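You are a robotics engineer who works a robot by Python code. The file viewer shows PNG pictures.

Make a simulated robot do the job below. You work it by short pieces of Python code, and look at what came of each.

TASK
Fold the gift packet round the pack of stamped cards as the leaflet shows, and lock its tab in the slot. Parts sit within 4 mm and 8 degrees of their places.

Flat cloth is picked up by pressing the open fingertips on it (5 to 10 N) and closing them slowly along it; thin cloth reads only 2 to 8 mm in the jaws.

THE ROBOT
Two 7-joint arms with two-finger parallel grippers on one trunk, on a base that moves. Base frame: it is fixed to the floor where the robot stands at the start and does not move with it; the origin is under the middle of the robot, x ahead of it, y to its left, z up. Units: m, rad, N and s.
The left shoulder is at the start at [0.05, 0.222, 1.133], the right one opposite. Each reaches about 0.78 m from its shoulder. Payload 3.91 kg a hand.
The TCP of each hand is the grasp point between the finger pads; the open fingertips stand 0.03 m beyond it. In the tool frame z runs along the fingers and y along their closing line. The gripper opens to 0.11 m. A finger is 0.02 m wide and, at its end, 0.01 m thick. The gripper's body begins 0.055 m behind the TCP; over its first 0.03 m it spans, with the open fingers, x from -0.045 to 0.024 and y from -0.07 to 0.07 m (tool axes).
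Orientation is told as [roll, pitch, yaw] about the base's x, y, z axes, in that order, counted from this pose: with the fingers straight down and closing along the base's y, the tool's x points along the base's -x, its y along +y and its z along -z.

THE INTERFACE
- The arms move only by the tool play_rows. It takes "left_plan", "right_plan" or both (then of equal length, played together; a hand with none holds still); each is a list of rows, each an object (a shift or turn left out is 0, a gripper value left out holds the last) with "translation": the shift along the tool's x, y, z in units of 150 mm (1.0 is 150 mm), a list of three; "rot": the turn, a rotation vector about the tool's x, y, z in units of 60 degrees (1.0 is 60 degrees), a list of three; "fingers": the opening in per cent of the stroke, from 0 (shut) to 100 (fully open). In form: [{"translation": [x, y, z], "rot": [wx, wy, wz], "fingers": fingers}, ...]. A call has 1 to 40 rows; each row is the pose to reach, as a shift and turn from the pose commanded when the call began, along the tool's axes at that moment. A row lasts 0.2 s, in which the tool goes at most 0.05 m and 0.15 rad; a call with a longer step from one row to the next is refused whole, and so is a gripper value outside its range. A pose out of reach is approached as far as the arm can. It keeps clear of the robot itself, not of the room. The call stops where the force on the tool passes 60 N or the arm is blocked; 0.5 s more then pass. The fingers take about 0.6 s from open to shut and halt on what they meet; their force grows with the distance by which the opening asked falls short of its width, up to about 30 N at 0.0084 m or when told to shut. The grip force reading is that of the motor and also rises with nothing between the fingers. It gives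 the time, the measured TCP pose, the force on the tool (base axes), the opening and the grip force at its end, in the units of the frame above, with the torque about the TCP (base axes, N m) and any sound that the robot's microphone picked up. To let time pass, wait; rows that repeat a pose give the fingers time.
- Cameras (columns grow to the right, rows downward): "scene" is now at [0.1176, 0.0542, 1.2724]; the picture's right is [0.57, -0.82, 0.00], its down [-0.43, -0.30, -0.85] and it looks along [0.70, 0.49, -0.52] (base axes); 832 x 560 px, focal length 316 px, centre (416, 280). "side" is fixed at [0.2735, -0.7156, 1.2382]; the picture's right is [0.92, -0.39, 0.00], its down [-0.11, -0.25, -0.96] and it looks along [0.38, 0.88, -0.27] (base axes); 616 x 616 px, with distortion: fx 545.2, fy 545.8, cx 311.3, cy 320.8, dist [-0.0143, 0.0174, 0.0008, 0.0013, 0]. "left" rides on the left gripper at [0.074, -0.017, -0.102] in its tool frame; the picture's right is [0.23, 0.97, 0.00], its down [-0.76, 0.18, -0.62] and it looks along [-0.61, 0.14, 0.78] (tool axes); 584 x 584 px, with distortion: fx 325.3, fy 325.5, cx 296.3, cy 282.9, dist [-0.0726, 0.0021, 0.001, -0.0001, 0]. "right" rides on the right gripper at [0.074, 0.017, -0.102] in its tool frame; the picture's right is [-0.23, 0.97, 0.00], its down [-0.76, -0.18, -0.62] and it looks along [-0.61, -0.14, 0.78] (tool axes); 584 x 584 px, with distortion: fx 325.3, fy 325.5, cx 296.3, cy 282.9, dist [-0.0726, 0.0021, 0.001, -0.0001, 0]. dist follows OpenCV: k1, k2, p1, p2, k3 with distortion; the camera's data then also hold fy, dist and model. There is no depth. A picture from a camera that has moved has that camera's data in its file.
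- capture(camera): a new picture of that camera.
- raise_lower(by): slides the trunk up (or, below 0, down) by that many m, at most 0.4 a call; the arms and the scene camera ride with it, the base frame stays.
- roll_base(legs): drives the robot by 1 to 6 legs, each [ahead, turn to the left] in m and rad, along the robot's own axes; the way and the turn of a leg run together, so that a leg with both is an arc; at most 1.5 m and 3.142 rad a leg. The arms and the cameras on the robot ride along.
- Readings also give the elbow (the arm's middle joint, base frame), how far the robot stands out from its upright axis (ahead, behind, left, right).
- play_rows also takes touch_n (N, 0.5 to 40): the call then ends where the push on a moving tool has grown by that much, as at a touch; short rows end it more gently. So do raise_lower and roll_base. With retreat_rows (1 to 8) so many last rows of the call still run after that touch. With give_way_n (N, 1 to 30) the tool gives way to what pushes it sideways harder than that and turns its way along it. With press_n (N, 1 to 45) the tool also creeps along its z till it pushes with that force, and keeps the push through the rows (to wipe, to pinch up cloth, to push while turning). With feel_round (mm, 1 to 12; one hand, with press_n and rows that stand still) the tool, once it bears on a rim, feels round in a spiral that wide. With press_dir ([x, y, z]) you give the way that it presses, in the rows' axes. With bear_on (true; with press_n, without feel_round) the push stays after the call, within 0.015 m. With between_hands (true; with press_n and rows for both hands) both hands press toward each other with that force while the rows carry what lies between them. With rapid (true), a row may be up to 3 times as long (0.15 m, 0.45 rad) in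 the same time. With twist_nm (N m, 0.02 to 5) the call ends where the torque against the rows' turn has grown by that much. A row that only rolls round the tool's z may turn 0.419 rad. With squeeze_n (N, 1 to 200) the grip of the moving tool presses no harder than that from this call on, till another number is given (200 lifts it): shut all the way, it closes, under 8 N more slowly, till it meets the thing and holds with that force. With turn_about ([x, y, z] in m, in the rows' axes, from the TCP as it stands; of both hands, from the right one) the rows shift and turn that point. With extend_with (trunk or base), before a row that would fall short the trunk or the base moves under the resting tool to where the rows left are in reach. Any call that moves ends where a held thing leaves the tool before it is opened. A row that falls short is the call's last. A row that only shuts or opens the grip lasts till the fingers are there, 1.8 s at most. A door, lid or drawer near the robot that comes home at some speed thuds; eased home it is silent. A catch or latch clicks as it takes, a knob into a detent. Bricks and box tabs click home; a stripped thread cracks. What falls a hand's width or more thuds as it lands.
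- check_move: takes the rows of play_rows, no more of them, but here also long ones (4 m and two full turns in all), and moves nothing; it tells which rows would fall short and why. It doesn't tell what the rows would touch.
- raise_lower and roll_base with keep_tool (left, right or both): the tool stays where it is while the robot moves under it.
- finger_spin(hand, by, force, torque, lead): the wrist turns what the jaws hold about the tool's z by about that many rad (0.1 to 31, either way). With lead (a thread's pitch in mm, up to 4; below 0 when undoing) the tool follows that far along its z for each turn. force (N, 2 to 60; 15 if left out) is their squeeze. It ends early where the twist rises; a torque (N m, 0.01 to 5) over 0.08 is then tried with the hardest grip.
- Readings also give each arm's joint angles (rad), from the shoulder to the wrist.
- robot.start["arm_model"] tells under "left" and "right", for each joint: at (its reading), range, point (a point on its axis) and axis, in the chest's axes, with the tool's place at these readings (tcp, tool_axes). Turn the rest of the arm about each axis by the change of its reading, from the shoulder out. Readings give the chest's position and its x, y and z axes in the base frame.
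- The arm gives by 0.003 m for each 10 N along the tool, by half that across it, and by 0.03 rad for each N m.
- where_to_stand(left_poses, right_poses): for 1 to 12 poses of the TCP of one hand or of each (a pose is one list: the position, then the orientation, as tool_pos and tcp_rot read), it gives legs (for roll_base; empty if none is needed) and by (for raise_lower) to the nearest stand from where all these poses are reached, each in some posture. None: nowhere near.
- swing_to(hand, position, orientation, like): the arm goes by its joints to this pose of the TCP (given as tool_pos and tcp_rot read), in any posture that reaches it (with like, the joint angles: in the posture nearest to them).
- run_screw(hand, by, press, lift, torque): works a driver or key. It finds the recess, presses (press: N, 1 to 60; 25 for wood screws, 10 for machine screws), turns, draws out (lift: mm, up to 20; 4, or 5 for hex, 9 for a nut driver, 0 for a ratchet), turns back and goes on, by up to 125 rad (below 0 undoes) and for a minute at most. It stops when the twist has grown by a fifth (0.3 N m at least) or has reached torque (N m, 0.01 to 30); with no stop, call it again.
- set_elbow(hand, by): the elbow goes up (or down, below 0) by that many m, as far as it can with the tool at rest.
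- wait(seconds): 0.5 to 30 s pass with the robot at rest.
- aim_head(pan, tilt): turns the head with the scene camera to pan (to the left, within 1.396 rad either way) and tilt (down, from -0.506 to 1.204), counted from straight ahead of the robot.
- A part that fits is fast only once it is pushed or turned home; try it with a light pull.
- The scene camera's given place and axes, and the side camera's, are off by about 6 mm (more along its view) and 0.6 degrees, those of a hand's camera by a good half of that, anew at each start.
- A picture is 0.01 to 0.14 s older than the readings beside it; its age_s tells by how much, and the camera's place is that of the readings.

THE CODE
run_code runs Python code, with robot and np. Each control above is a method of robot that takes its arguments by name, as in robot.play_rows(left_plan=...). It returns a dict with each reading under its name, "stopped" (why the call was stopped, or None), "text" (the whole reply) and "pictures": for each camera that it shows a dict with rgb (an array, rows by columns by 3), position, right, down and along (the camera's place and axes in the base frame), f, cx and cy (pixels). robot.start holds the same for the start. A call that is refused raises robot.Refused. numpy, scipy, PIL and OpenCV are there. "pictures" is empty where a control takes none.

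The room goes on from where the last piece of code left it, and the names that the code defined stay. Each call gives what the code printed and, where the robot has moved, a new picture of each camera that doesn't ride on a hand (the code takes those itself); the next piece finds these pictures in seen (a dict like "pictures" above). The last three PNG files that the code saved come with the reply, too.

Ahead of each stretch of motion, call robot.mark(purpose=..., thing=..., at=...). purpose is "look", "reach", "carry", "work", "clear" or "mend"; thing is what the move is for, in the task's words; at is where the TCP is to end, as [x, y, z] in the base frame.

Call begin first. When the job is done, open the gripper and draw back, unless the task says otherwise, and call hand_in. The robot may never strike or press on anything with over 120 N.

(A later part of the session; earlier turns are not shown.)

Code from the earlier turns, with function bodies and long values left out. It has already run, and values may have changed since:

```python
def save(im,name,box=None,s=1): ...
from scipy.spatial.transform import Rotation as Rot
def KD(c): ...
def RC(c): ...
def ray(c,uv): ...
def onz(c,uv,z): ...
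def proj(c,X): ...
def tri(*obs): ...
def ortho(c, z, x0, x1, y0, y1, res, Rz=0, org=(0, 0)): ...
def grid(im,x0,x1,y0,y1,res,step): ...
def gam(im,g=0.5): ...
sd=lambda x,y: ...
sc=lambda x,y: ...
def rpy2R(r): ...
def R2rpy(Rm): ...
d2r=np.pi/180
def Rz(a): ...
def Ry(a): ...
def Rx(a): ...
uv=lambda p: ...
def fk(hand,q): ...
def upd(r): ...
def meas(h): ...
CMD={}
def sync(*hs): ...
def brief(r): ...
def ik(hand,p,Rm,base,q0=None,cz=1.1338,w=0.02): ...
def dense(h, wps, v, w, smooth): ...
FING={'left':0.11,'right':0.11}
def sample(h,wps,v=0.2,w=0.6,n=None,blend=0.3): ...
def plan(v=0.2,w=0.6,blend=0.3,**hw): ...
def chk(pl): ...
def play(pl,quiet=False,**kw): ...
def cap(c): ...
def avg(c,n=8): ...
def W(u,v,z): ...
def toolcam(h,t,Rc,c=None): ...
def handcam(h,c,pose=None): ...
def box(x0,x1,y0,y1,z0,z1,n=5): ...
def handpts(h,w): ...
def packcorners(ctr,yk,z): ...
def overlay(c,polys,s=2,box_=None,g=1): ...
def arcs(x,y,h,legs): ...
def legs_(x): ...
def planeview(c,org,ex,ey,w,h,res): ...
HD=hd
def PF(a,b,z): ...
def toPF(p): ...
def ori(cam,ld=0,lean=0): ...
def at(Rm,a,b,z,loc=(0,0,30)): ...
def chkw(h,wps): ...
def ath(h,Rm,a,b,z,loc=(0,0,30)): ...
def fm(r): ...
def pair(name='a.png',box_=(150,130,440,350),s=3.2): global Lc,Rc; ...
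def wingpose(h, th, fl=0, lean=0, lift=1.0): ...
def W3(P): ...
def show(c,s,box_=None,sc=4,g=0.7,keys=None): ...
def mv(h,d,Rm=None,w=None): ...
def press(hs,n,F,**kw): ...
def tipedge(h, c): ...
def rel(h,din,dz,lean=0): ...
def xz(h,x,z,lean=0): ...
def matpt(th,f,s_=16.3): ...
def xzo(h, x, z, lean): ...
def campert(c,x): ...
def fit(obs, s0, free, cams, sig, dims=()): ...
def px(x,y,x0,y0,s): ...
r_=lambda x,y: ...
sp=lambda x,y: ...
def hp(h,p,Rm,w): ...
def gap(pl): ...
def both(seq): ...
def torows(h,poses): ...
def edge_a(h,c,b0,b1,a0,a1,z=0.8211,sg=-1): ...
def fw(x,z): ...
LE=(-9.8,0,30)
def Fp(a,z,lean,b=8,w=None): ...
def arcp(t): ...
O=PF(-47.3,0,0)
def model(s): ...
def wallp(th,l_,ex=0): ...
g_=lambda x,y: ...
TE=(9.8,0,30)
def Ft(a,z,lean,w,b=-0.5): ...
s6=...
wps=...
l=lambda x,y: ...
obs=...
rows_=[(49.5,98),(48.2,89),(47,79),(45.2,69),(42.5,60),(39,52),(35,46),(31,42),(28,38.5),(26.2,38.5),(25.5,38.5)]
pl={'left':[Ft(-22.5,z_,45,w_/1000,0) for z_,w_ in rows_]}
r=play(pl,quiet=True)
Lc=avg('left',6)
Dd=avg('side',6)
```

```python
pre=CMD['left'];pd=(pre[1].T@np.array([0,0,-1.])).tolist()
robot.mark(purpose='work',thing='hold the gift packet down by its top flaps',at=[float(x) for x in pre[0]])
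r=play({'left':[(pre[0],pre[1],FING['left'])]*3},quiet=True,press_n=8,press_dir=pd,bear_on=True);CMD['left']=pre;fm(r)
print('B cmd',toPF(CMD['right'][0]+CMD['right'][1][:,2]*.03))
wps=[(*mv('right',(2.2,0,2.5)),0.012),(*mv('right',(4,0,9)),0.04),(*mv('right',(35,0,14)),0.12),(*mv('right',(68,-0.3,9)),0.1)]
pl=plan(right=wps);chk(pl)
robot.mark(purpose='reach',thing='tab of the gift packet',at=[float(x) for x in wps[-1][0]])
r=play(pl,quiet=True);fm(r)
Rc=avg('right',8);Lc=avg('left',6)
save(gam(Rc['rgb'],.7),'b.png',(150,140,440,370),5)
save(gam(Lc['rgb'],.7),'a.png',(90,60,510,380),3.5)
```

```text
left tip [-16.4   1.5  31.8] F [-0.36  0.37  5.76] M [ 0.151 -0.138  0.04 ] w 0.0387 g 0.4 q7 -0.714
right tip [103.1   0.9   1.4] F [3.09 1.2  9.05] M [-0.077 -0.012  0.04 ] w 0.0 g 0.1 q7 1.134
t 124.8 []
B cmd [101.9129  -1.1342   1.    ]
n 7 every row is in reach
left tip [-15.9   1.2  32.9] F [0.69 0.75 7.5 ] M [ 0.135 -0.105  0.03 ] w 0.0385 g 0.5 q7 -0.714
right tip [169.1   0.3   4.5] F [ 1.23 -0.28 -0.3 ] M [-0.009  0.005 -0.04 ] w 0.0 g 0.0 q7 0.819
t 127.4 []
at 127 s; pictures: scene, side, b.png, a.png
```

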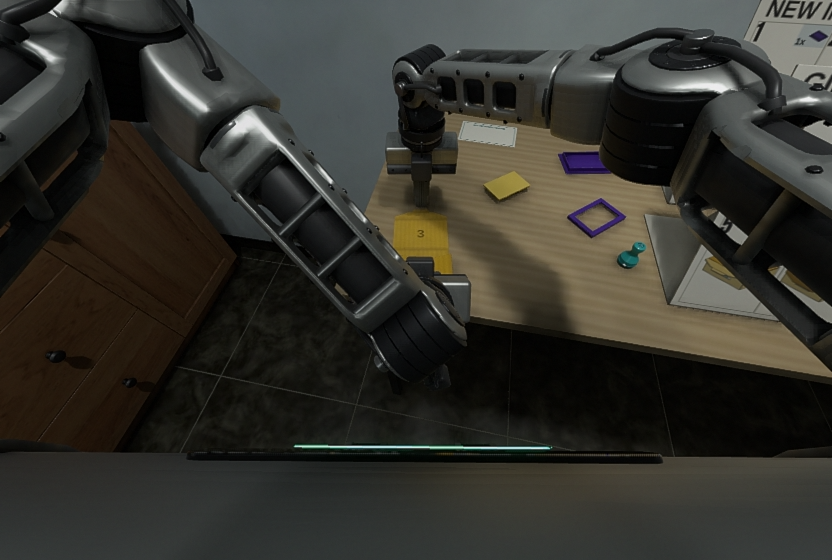

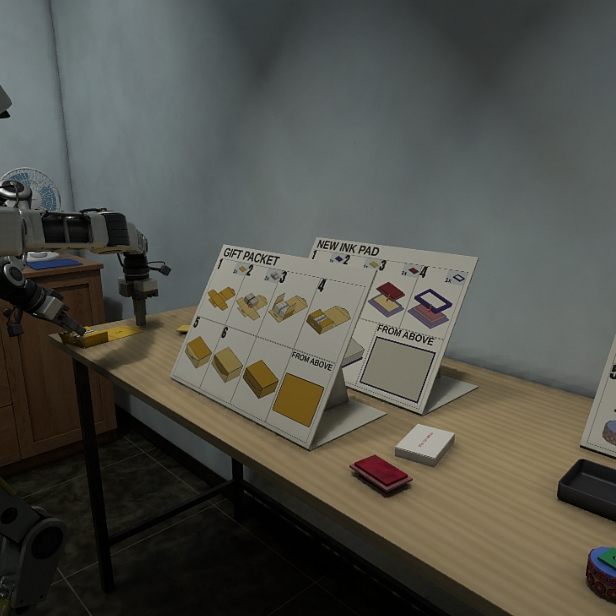

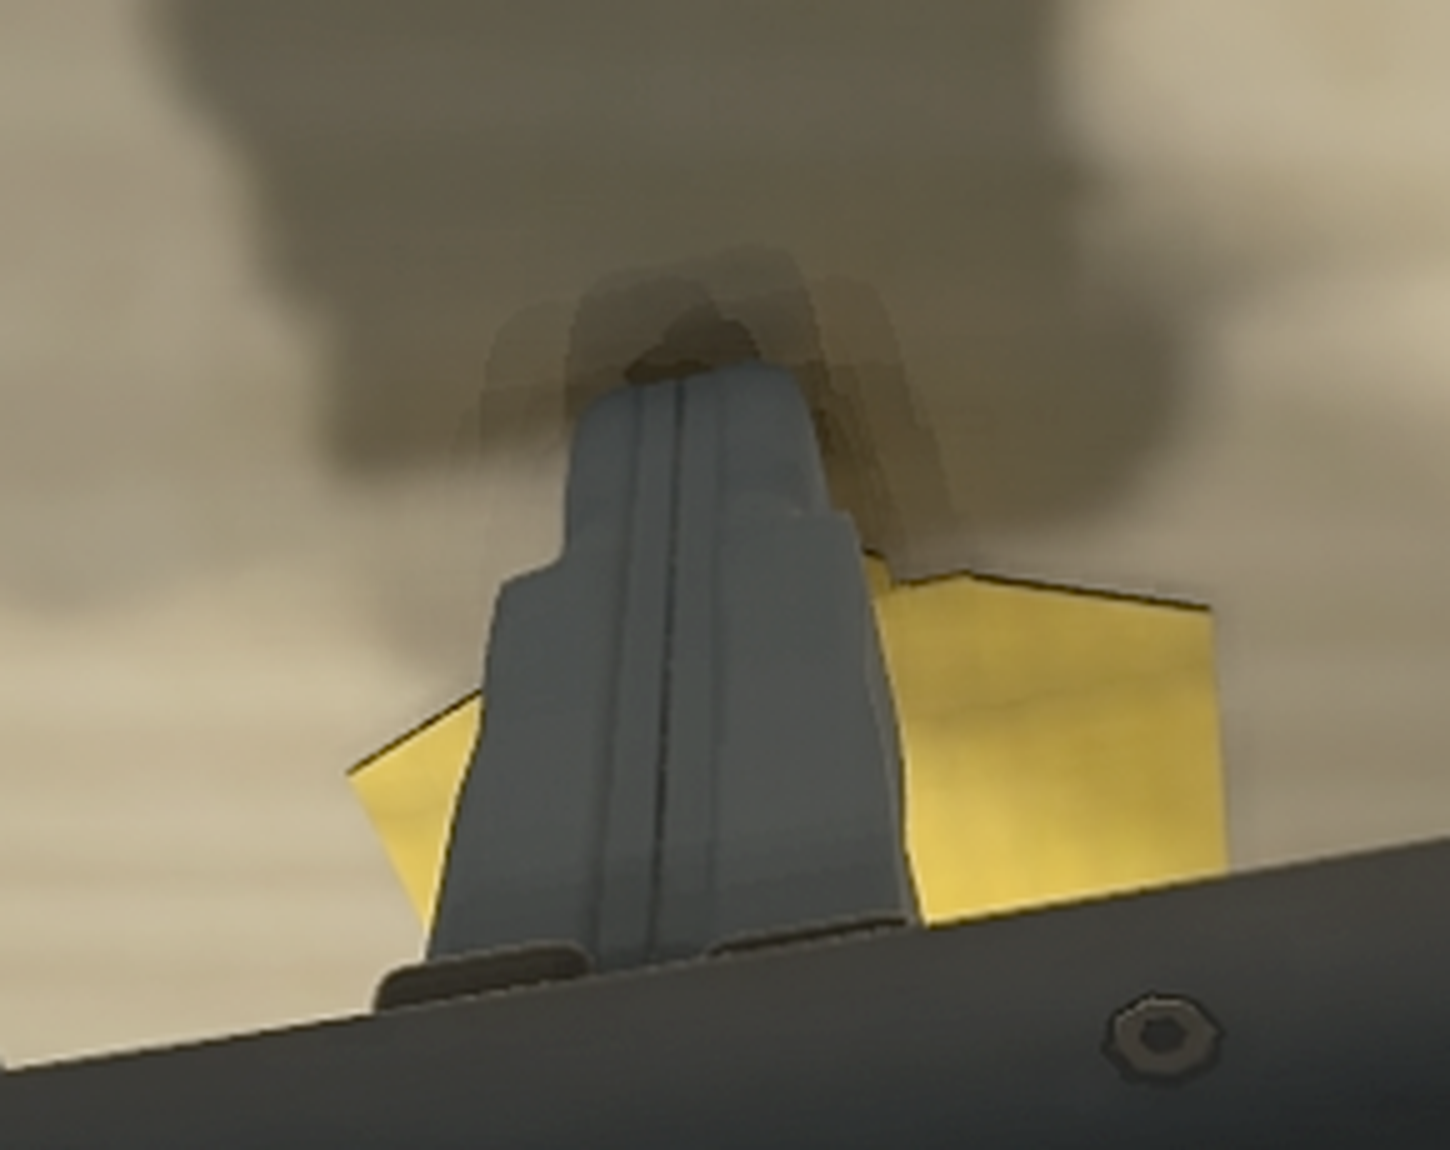

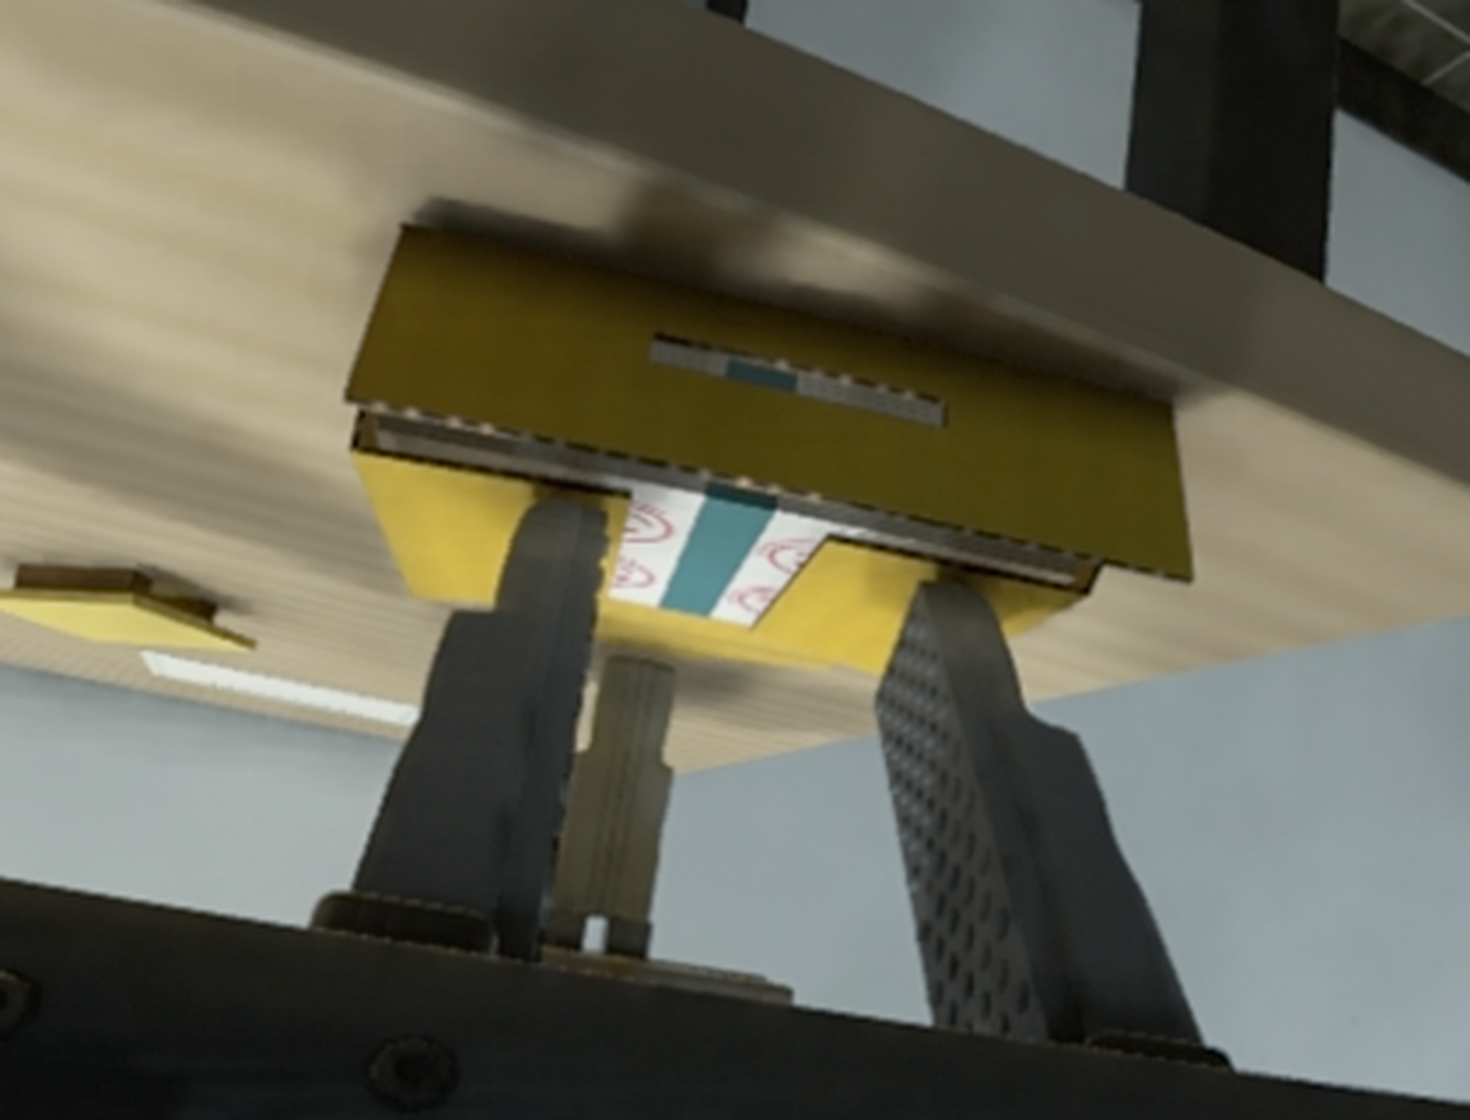

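```python
print('cmd',toPF(CMD['right'][0]+CMD['right'][1][:,2]*.03),'meas',toPF(meas('right')[0]+meas('right')[1][:,2]*.03), Rot.from_matrix(meas('right')[1]@CMD['right'][1].T).as_rotvec())
r_=lambda x,y:px(x,y,150,140,5)
for dz in(-5.5,-4.5,-3.5):
    c=handcam('right',Rc,(CMD['right'][0]+[0,0,dz/1000],CMD['right'][1]))
    print(dz,[toPF(onz(c,r_(*u),0.8211)).round(1).tolist() for u in((1212,610),(965,576),(349,775),(884,557),(897,589))])
c=handcam('right',Rc,(CMD['right'][0]+[0,0,-0.005],CMD['right'][1]))
im=ortho(c,0.8211,0.115,0.185,-0.06,0.06,0.0001,HD*d2r,O[:2]);save(gam(im,.7),'a.png',None,1)
```

```text
cmd [169.9129  -1.4342  10.    ] meas [169.1159   0.3364   4.5001] [-0.001   0.0017 -0.0039]
-5.5 [[140.3, -47.7, 1.1], [150.1, -23.3, 1.1], [139.3, 46.9, 1.1], [154.1, -15.8, 1.1], [150.1, -16.4, 1.1]]
-4.5 [[139.5, -47.9, 1.1], [149.4, -23.4, 1.1], [138.5, 47.4, 1.1], [153.5, -15.7, 1.1], [149.4, -16.4, 1.1]]
-3.5 [[138.7, -48.0, 1.1], [148.7, -23.4, 1.1], [137.8, 47.9, 1.1], [152.8, -15.7, 1.1], [148.7, -16.3, 1.1]]
at 127 s; pictures: a.png
```

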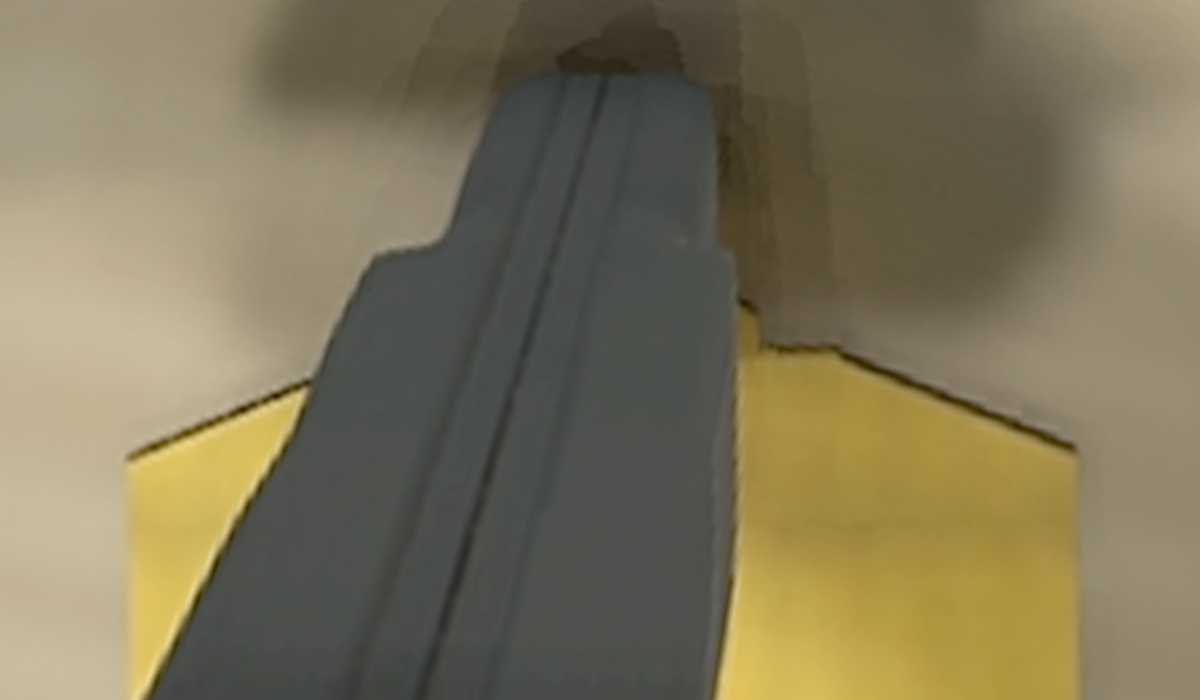

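```python
p_,R_,w_=mv('right',(-2.0,1.0,-2.0))
r=play({'right':[(p_,R_,w_)]*3},quiet=True,press_n=1.5);fm(r)
t=toPF(p_+R_[:,2]*.03);CMD['right']=(at(R_,t[0],t[1],0),R_);print(t)
Rc=avg('right',8)
c=handcam('right',Rc)
im=ortho(c,0.8211,0.115,0.185,-0.06,0.06,0.0001,HD*d2r,O[:2]);save(gam(im,.7),'a.png',None,1)
print(edge_a('right',Rc,-22.5,-18,140,156,sg=1))
```

```text
left tip [-15.9   1.2  32.9] F [0.1  0.69 7.84] M [ 0.145 -0.146  0.01 ] w 0.0385 g 0.5 q7 -0.714
right tip [167.3   1.6  -0.1] F [ 0.06 -0.26  0.33] M [ 0.003 -0.014  0.   ] w 0.0 g 0.1 q7 0.831
t 128.5 []
[167.9129  -0.4342   8.    ]
150.6
at 129 s; pictures: scene, side, a.png
```

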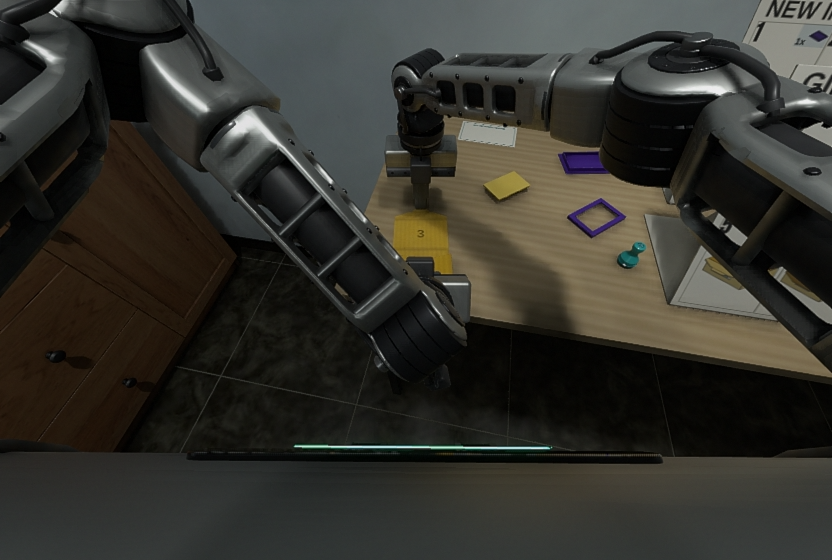

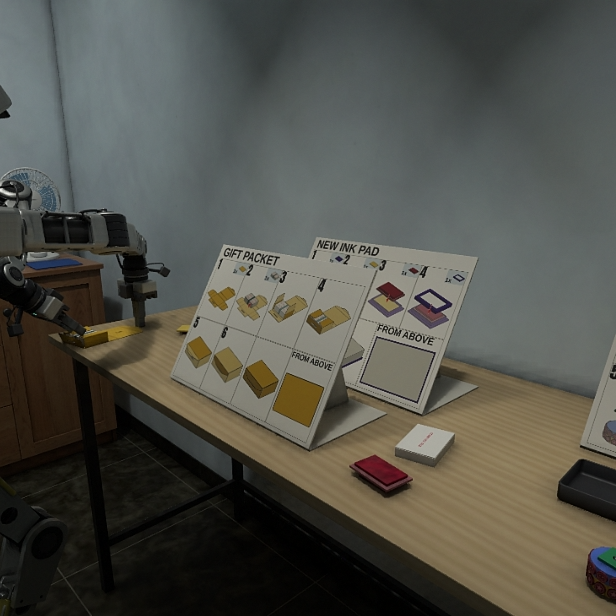

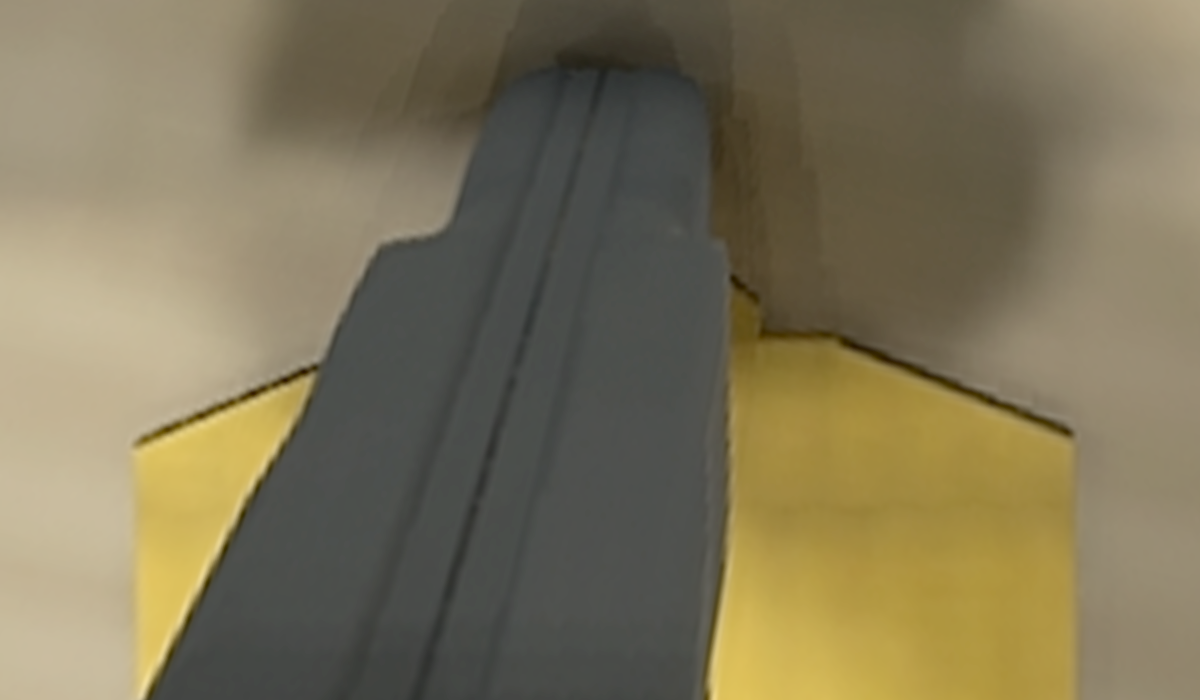

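```python
robot.mark(purpose='work',thing='tab and lid of the gift packet',at=[float(x) for x in mv('right',(-10,0,10))[0]])
q=mv('right',(-1.7,0,-0.15))
r=play({'right':[q]*3},quiet=True);fm(r)
Rc=avg('right',8)
c=handcam('right',Rc)
im=ortho(c,0.8211,0.115,0.185,-0.06,0.06,0.0001,HD*d2r,O[:2]);save(gam(im,.7),'a.png',None,1)
print(edge_a('right',Rc,-22.5,-18,140,156,sg=1))
```

```text
left tip [-16.    1.1  32.9] F [-0.17  0.31  8.39] M [ 0.173 -0.081  0.04 ] w 0.0385 g 0.7 q7 -0.714
right tip [166.2   1.1   0. ] F [1.93 0.25 0.45] M [-0.002 -0.022 -0.02 ] w 0.0 g 0.1 q7 0.838
t 129.2 []
149.5
at 129 s; pictures: scene, side, a.png
```

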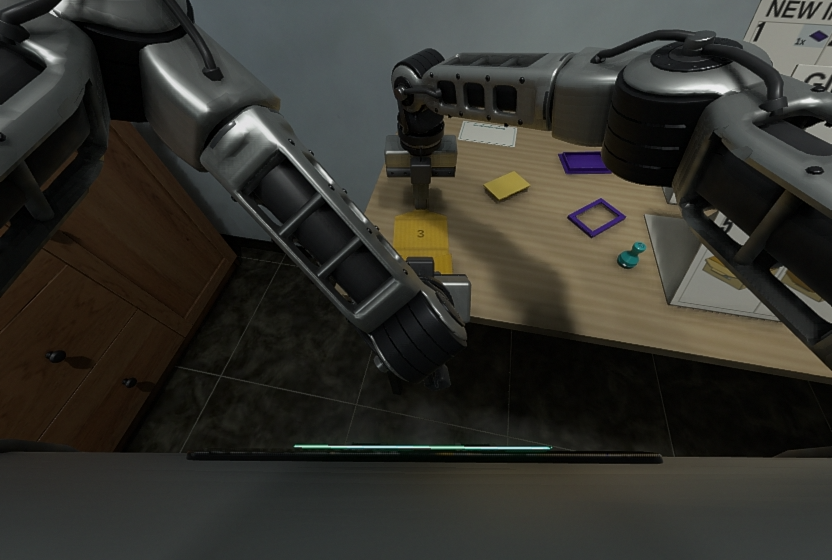

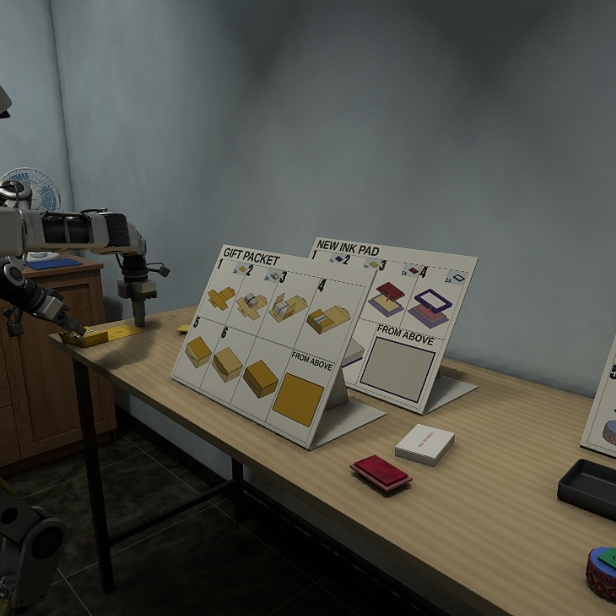

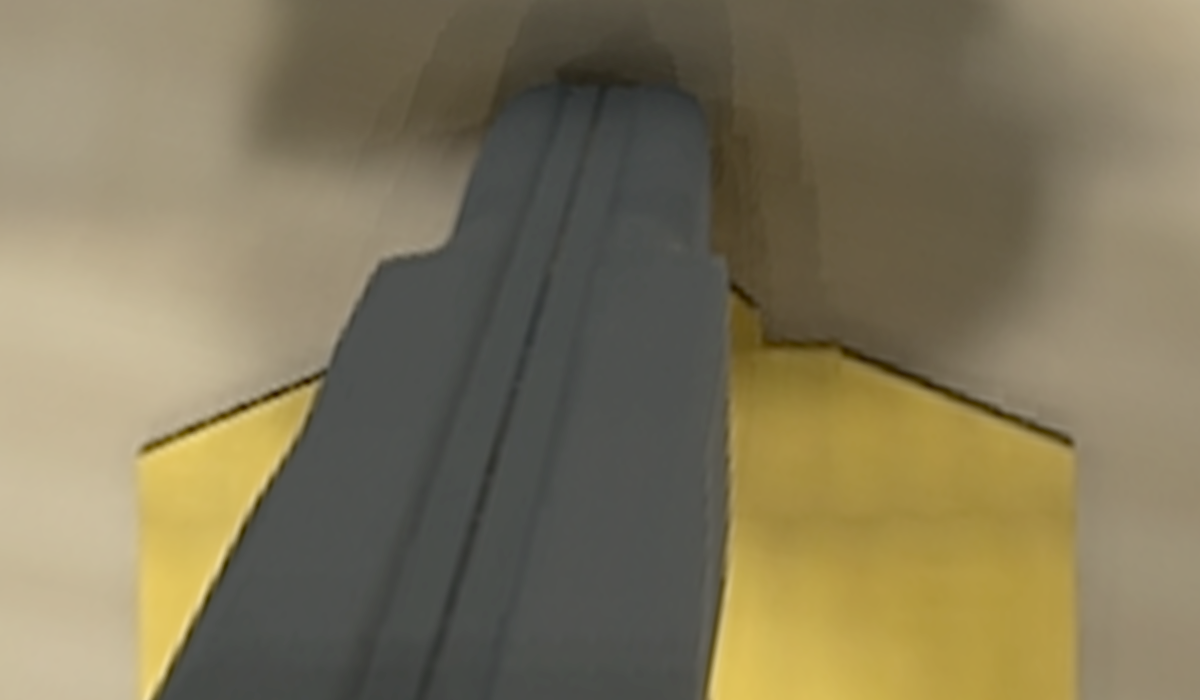

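```python
B0=CMD['right']
def Bq(da,dz,lean=0,w=0.0):
    # face bottom edge (robot side) displaced by da,dz from start; lean>0: top toward the robot
    Rm=ori(0,180,lean);e=B0[0]+B0[1]@np.array(LE)/1000
    return (e+Rz(HD)@np.array([da,0,dz])/1000-Rm@np.array(LE)/1000,Rm,w)
print(toPF(B0[0]+B0[1]@np.array(LE)/1000),np.abs(ori(0)-B0[1]).max())
seq=[(-0.05,0.5),(-0.1,1.1),(-0.2,2),(-0.4,3.2),(-0.75,4.6),(-1.3,6.2),(-2.1,8)]
r=play({'right':[Bq(*x) for x in seq]},quiet=True);fm(r)
Rc=avg('right',8);Lc=avg('left',6);Dd=avg('side',8)
save(gam(Rc['rgb'],.7),'b.png',(190,190,420,350),6)
save(gam(Lc['rgb'],.7),'a.png',(230,200,370,290),9)
save(gam(Dd['rgb'],.7),'c.png',(50,290,170,360),10)
```

```text
[156.4129  -0.4636  -0.15  ] 0.0025669444148187504
left tip [-16.5   1.1  32.9] F [-1.13  1.03  8.1 ] M [ 0.159 -0.084  0.03 ] w 0.0385 g 0.0 q7 -0.714
right tip [166.3  -0.9   7.5] F [ 5.47 -0.03  0.4 ] M [-0.031 -0.168  0.   ] w 0.0 g 0.0 q7 0.857
t 130.9 []
at 131 s; pictures: scene, side, b.png, a.png, c.png
```

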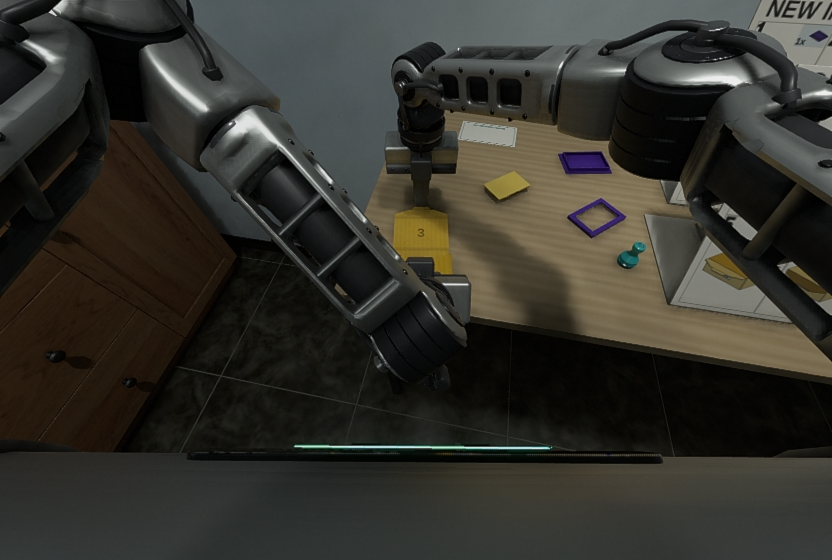

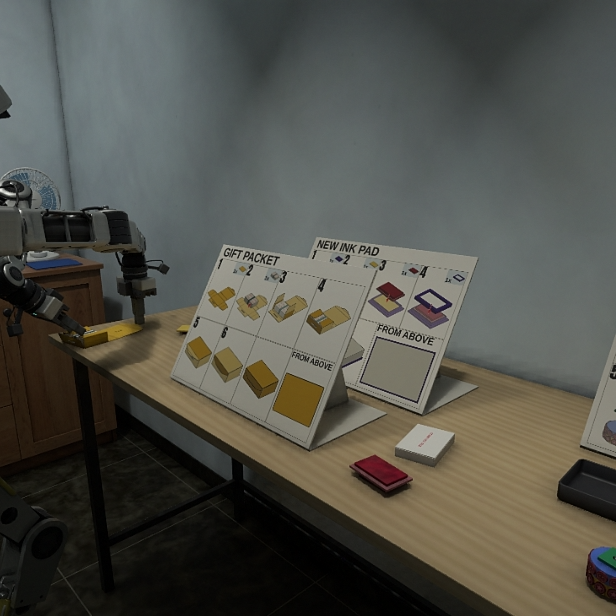

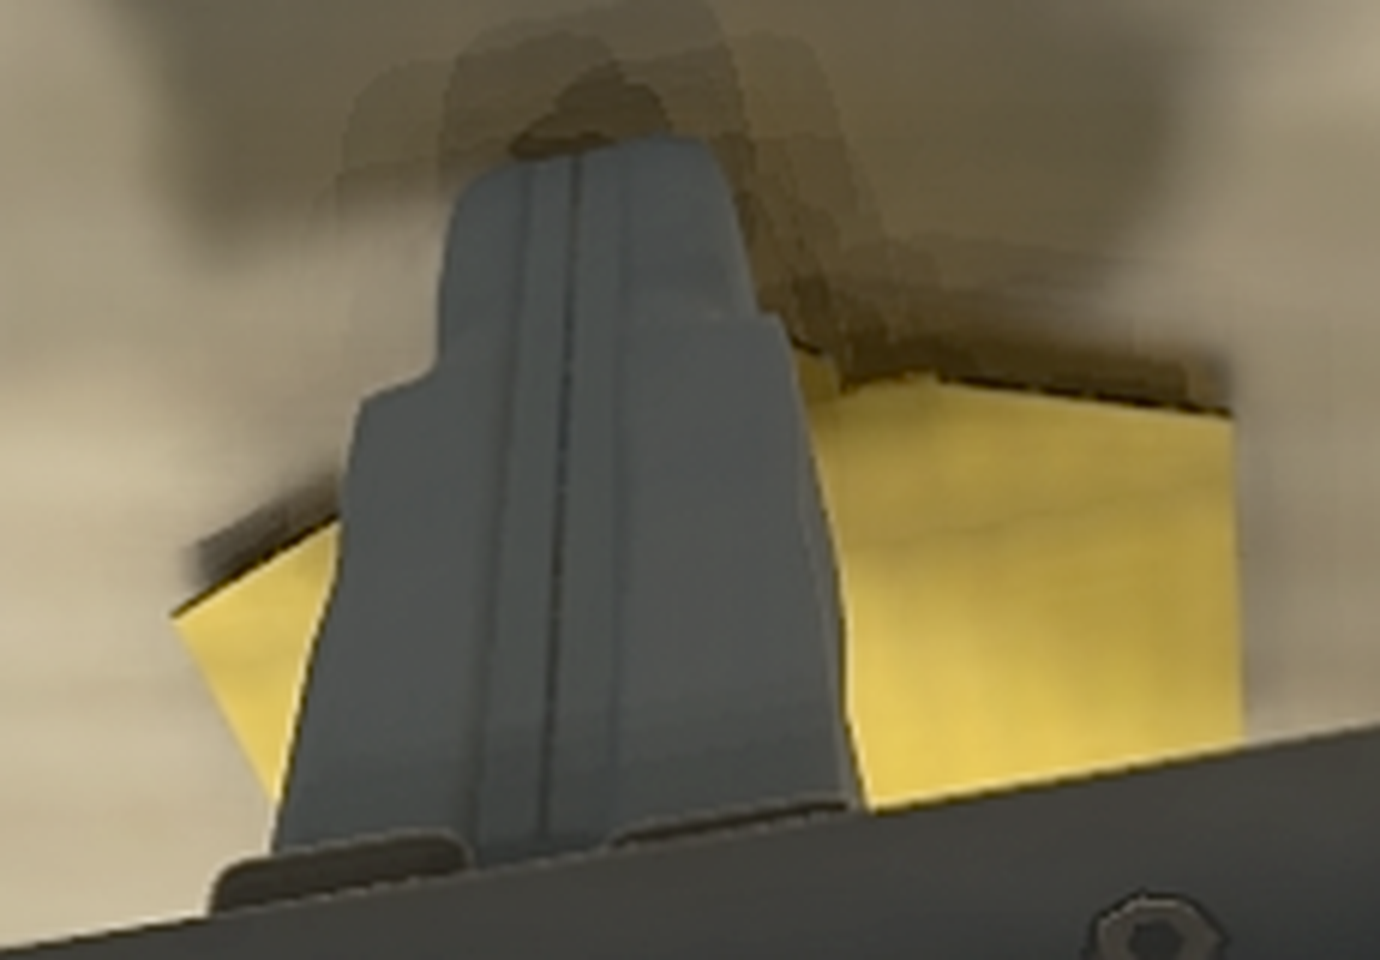

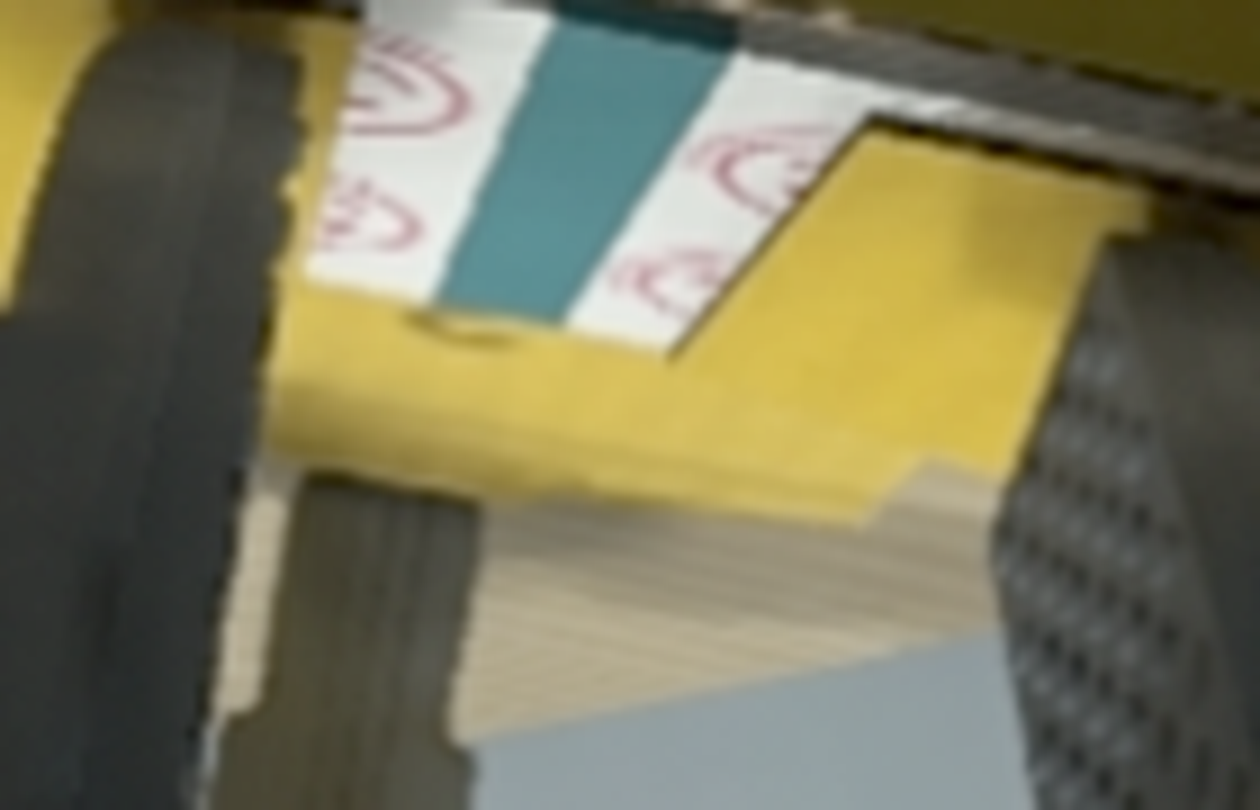

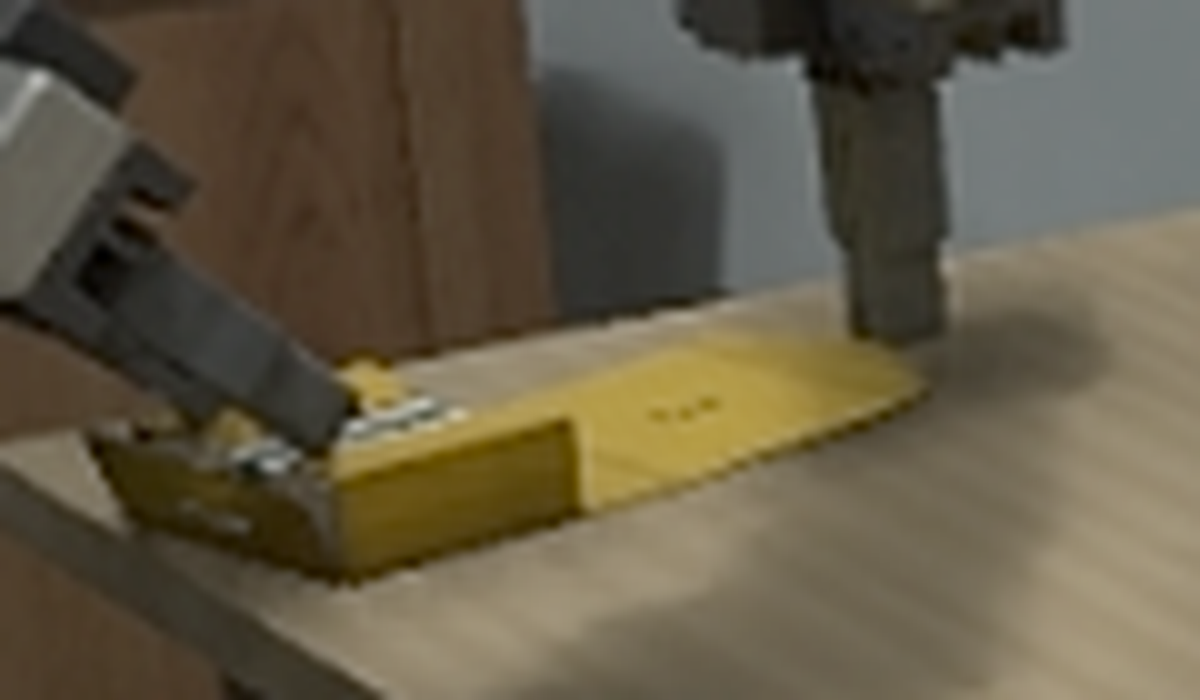

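```python
def Bp(a,z,lean=15,b=-0.45,w=0.0,loc=LE):
    Rm=ori(0,0,lean);return (at(Rm,a,b,z,loc),Rm,w)
print(toPF(CMD['right'][0]+CMD['right'][1]@np.array(LE)/1000), Rz(-HD)@Bp(0,0)[1][:,2])
w1=[(*Bp(155.0,10.5,1.5),0.012),(*Bp(154.4,14.5,5),0.016),(*Bp(153.0,20.5,10),0.022),(*Bp(150.3,28,14),0.032),(*Bp(145.5,36,15),0.045),(*Bp(133,50,15),0.06)]
w2=[(*Bp(112,64),0.07),(*Bp(90,72),0.08),(*Bp(69,77),0.08),(*Bp(42,82.5),0.08),(*Bp(25,82),0.07),(*Bp(11,79.5),0.06),(*Bp(0,73),0.05),(*Bp(-9,64),0.04)]
pl=plan(right=w1+w2);chk(pl);print(gap(pl))
pl1=plan(right=w1)
for p,Rm,f in pl1['right']: print(toPF(p+Rm@np.array(LE)/1000).round(1),np.degrees(np.arccos(-Rm[2,2])).round(1))
```

```text
[154.3129  -0.4636   7.85  ] [-0.2588  0.     -0.9659]
n 21 right hand would fall short: row 6 (row 6: the arm is stretched; short by 0.006 m and 0.035 rad; another posture of the arm reaches the last pose; with extend_with the robot looks for a place from which the rows are in reach)
[139. 143. 148. 156. 160. 156. 150. 142. 132. 122. 110.  97.  85.  74.  64.  54.  45.  36.  28.  21.  19.]
[154.5  -0.5   8.6] 0.4
[154.8  -0.5  10.7] 1.8
[154.4  -0.5  13.9] 4.5
[153.4  -0.4  18.5] 8.3
[151.4  -0.5  24.7] 12.1
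[147.7  -0.5  32. ] 14.3
[141.8  -0.5  40. ] 15.0
[135.5  -0.4  47.2] 15.0
[133.   -0.4  50. ] 15.0
at 131 s; pictures: scene, side
```

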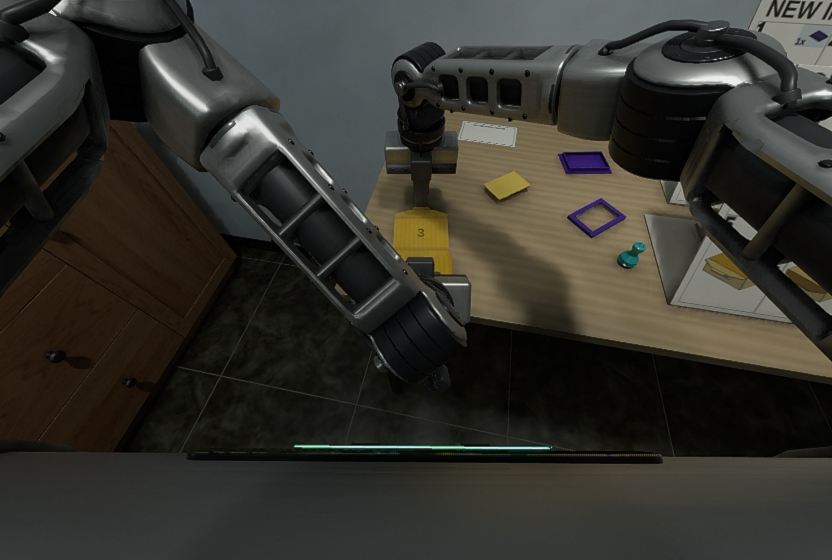

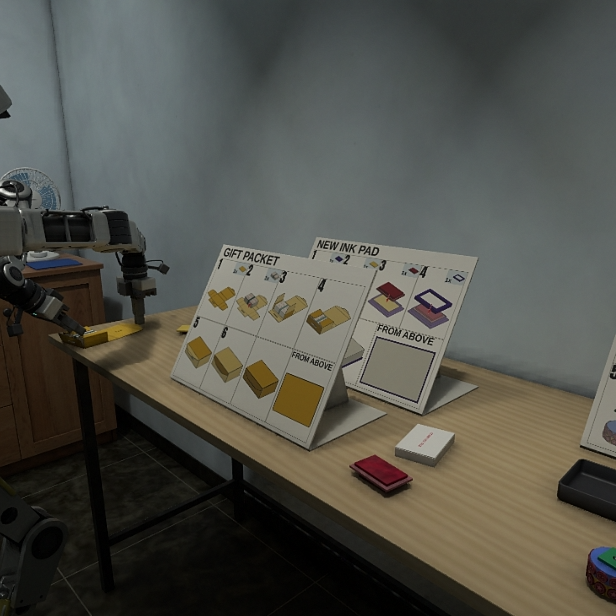

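```python
w1=[(*Bp(154.9,10.5,0),0.012),(*Bp(154.3,14.5,0),0.018),(*Bp(153.1,20.5,0),0.026),(*Bp(151.0,28,0),0.036),(*Bp(147.9,36,0),0.045),(*Bp(143.3,44.5,0),0.05),(*Bp(137,52,1),0.05),(*Bp(127,59,3),0.05)]
w2=[(*Bp(110,66,6),0.07),(*Bp(90,72,10),0.08),(*Bp(69,77,14),0.08),(*Bp(42,82.5,17),0.08),(*Bp(25,82,18),0.07),(*Bp(11,79.5,18),0.06),(*Bp(0,73,18),0.05),(*Bp(-9,64,18),0.04)]
pl=plan(right=w1+w2);r=chk(pl);print(gap(pl))
if 'every row is in reach' in r['text']:
    pl1=plan(right=w1)
    robot.mark(purpose='work',thing='back wall and lid of the gift packet',at=[float(x) for x in w2[-1][0]])
    r=play(pl1,quiet=True);fm(r)
    Rc=avg('right',4);Lc=avg('left',6);Dd=avg('side',8)
    save(gam(Rc['rgb'],.7),'b.png',(150,150,450,380),4)
    save(gam(Lc['rgb'],.7),'a.png',(150,130,450,360),4)
    save(gam(Dd['rgb'],.7),'c.png',(50,270,170,360),10)
```

```text
n 21 every row is in reach
[139. 140. 141. 142. 144. 145. 147. 148. 141. 130. 117. 103.  89.  76.  65.  55.  46.  36.  28.  22.  19.]
left tip [-18.    1.6  32.8] F [-1.44  0.52  7.5 ] M [ 0.135 -0.105  0.06 ] w 0.0385 g 0.1 q7 -0.714
right tip [137.8   1.2  59.9] F [2.11 0.01 0.7 ] M [-0.019 -0.012 -0.06 ] w 0.0 g 0.0 q7 0.953
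t 133.4 []
at 133 s; pictures: scene, side, b.png, a.png, c.png
```

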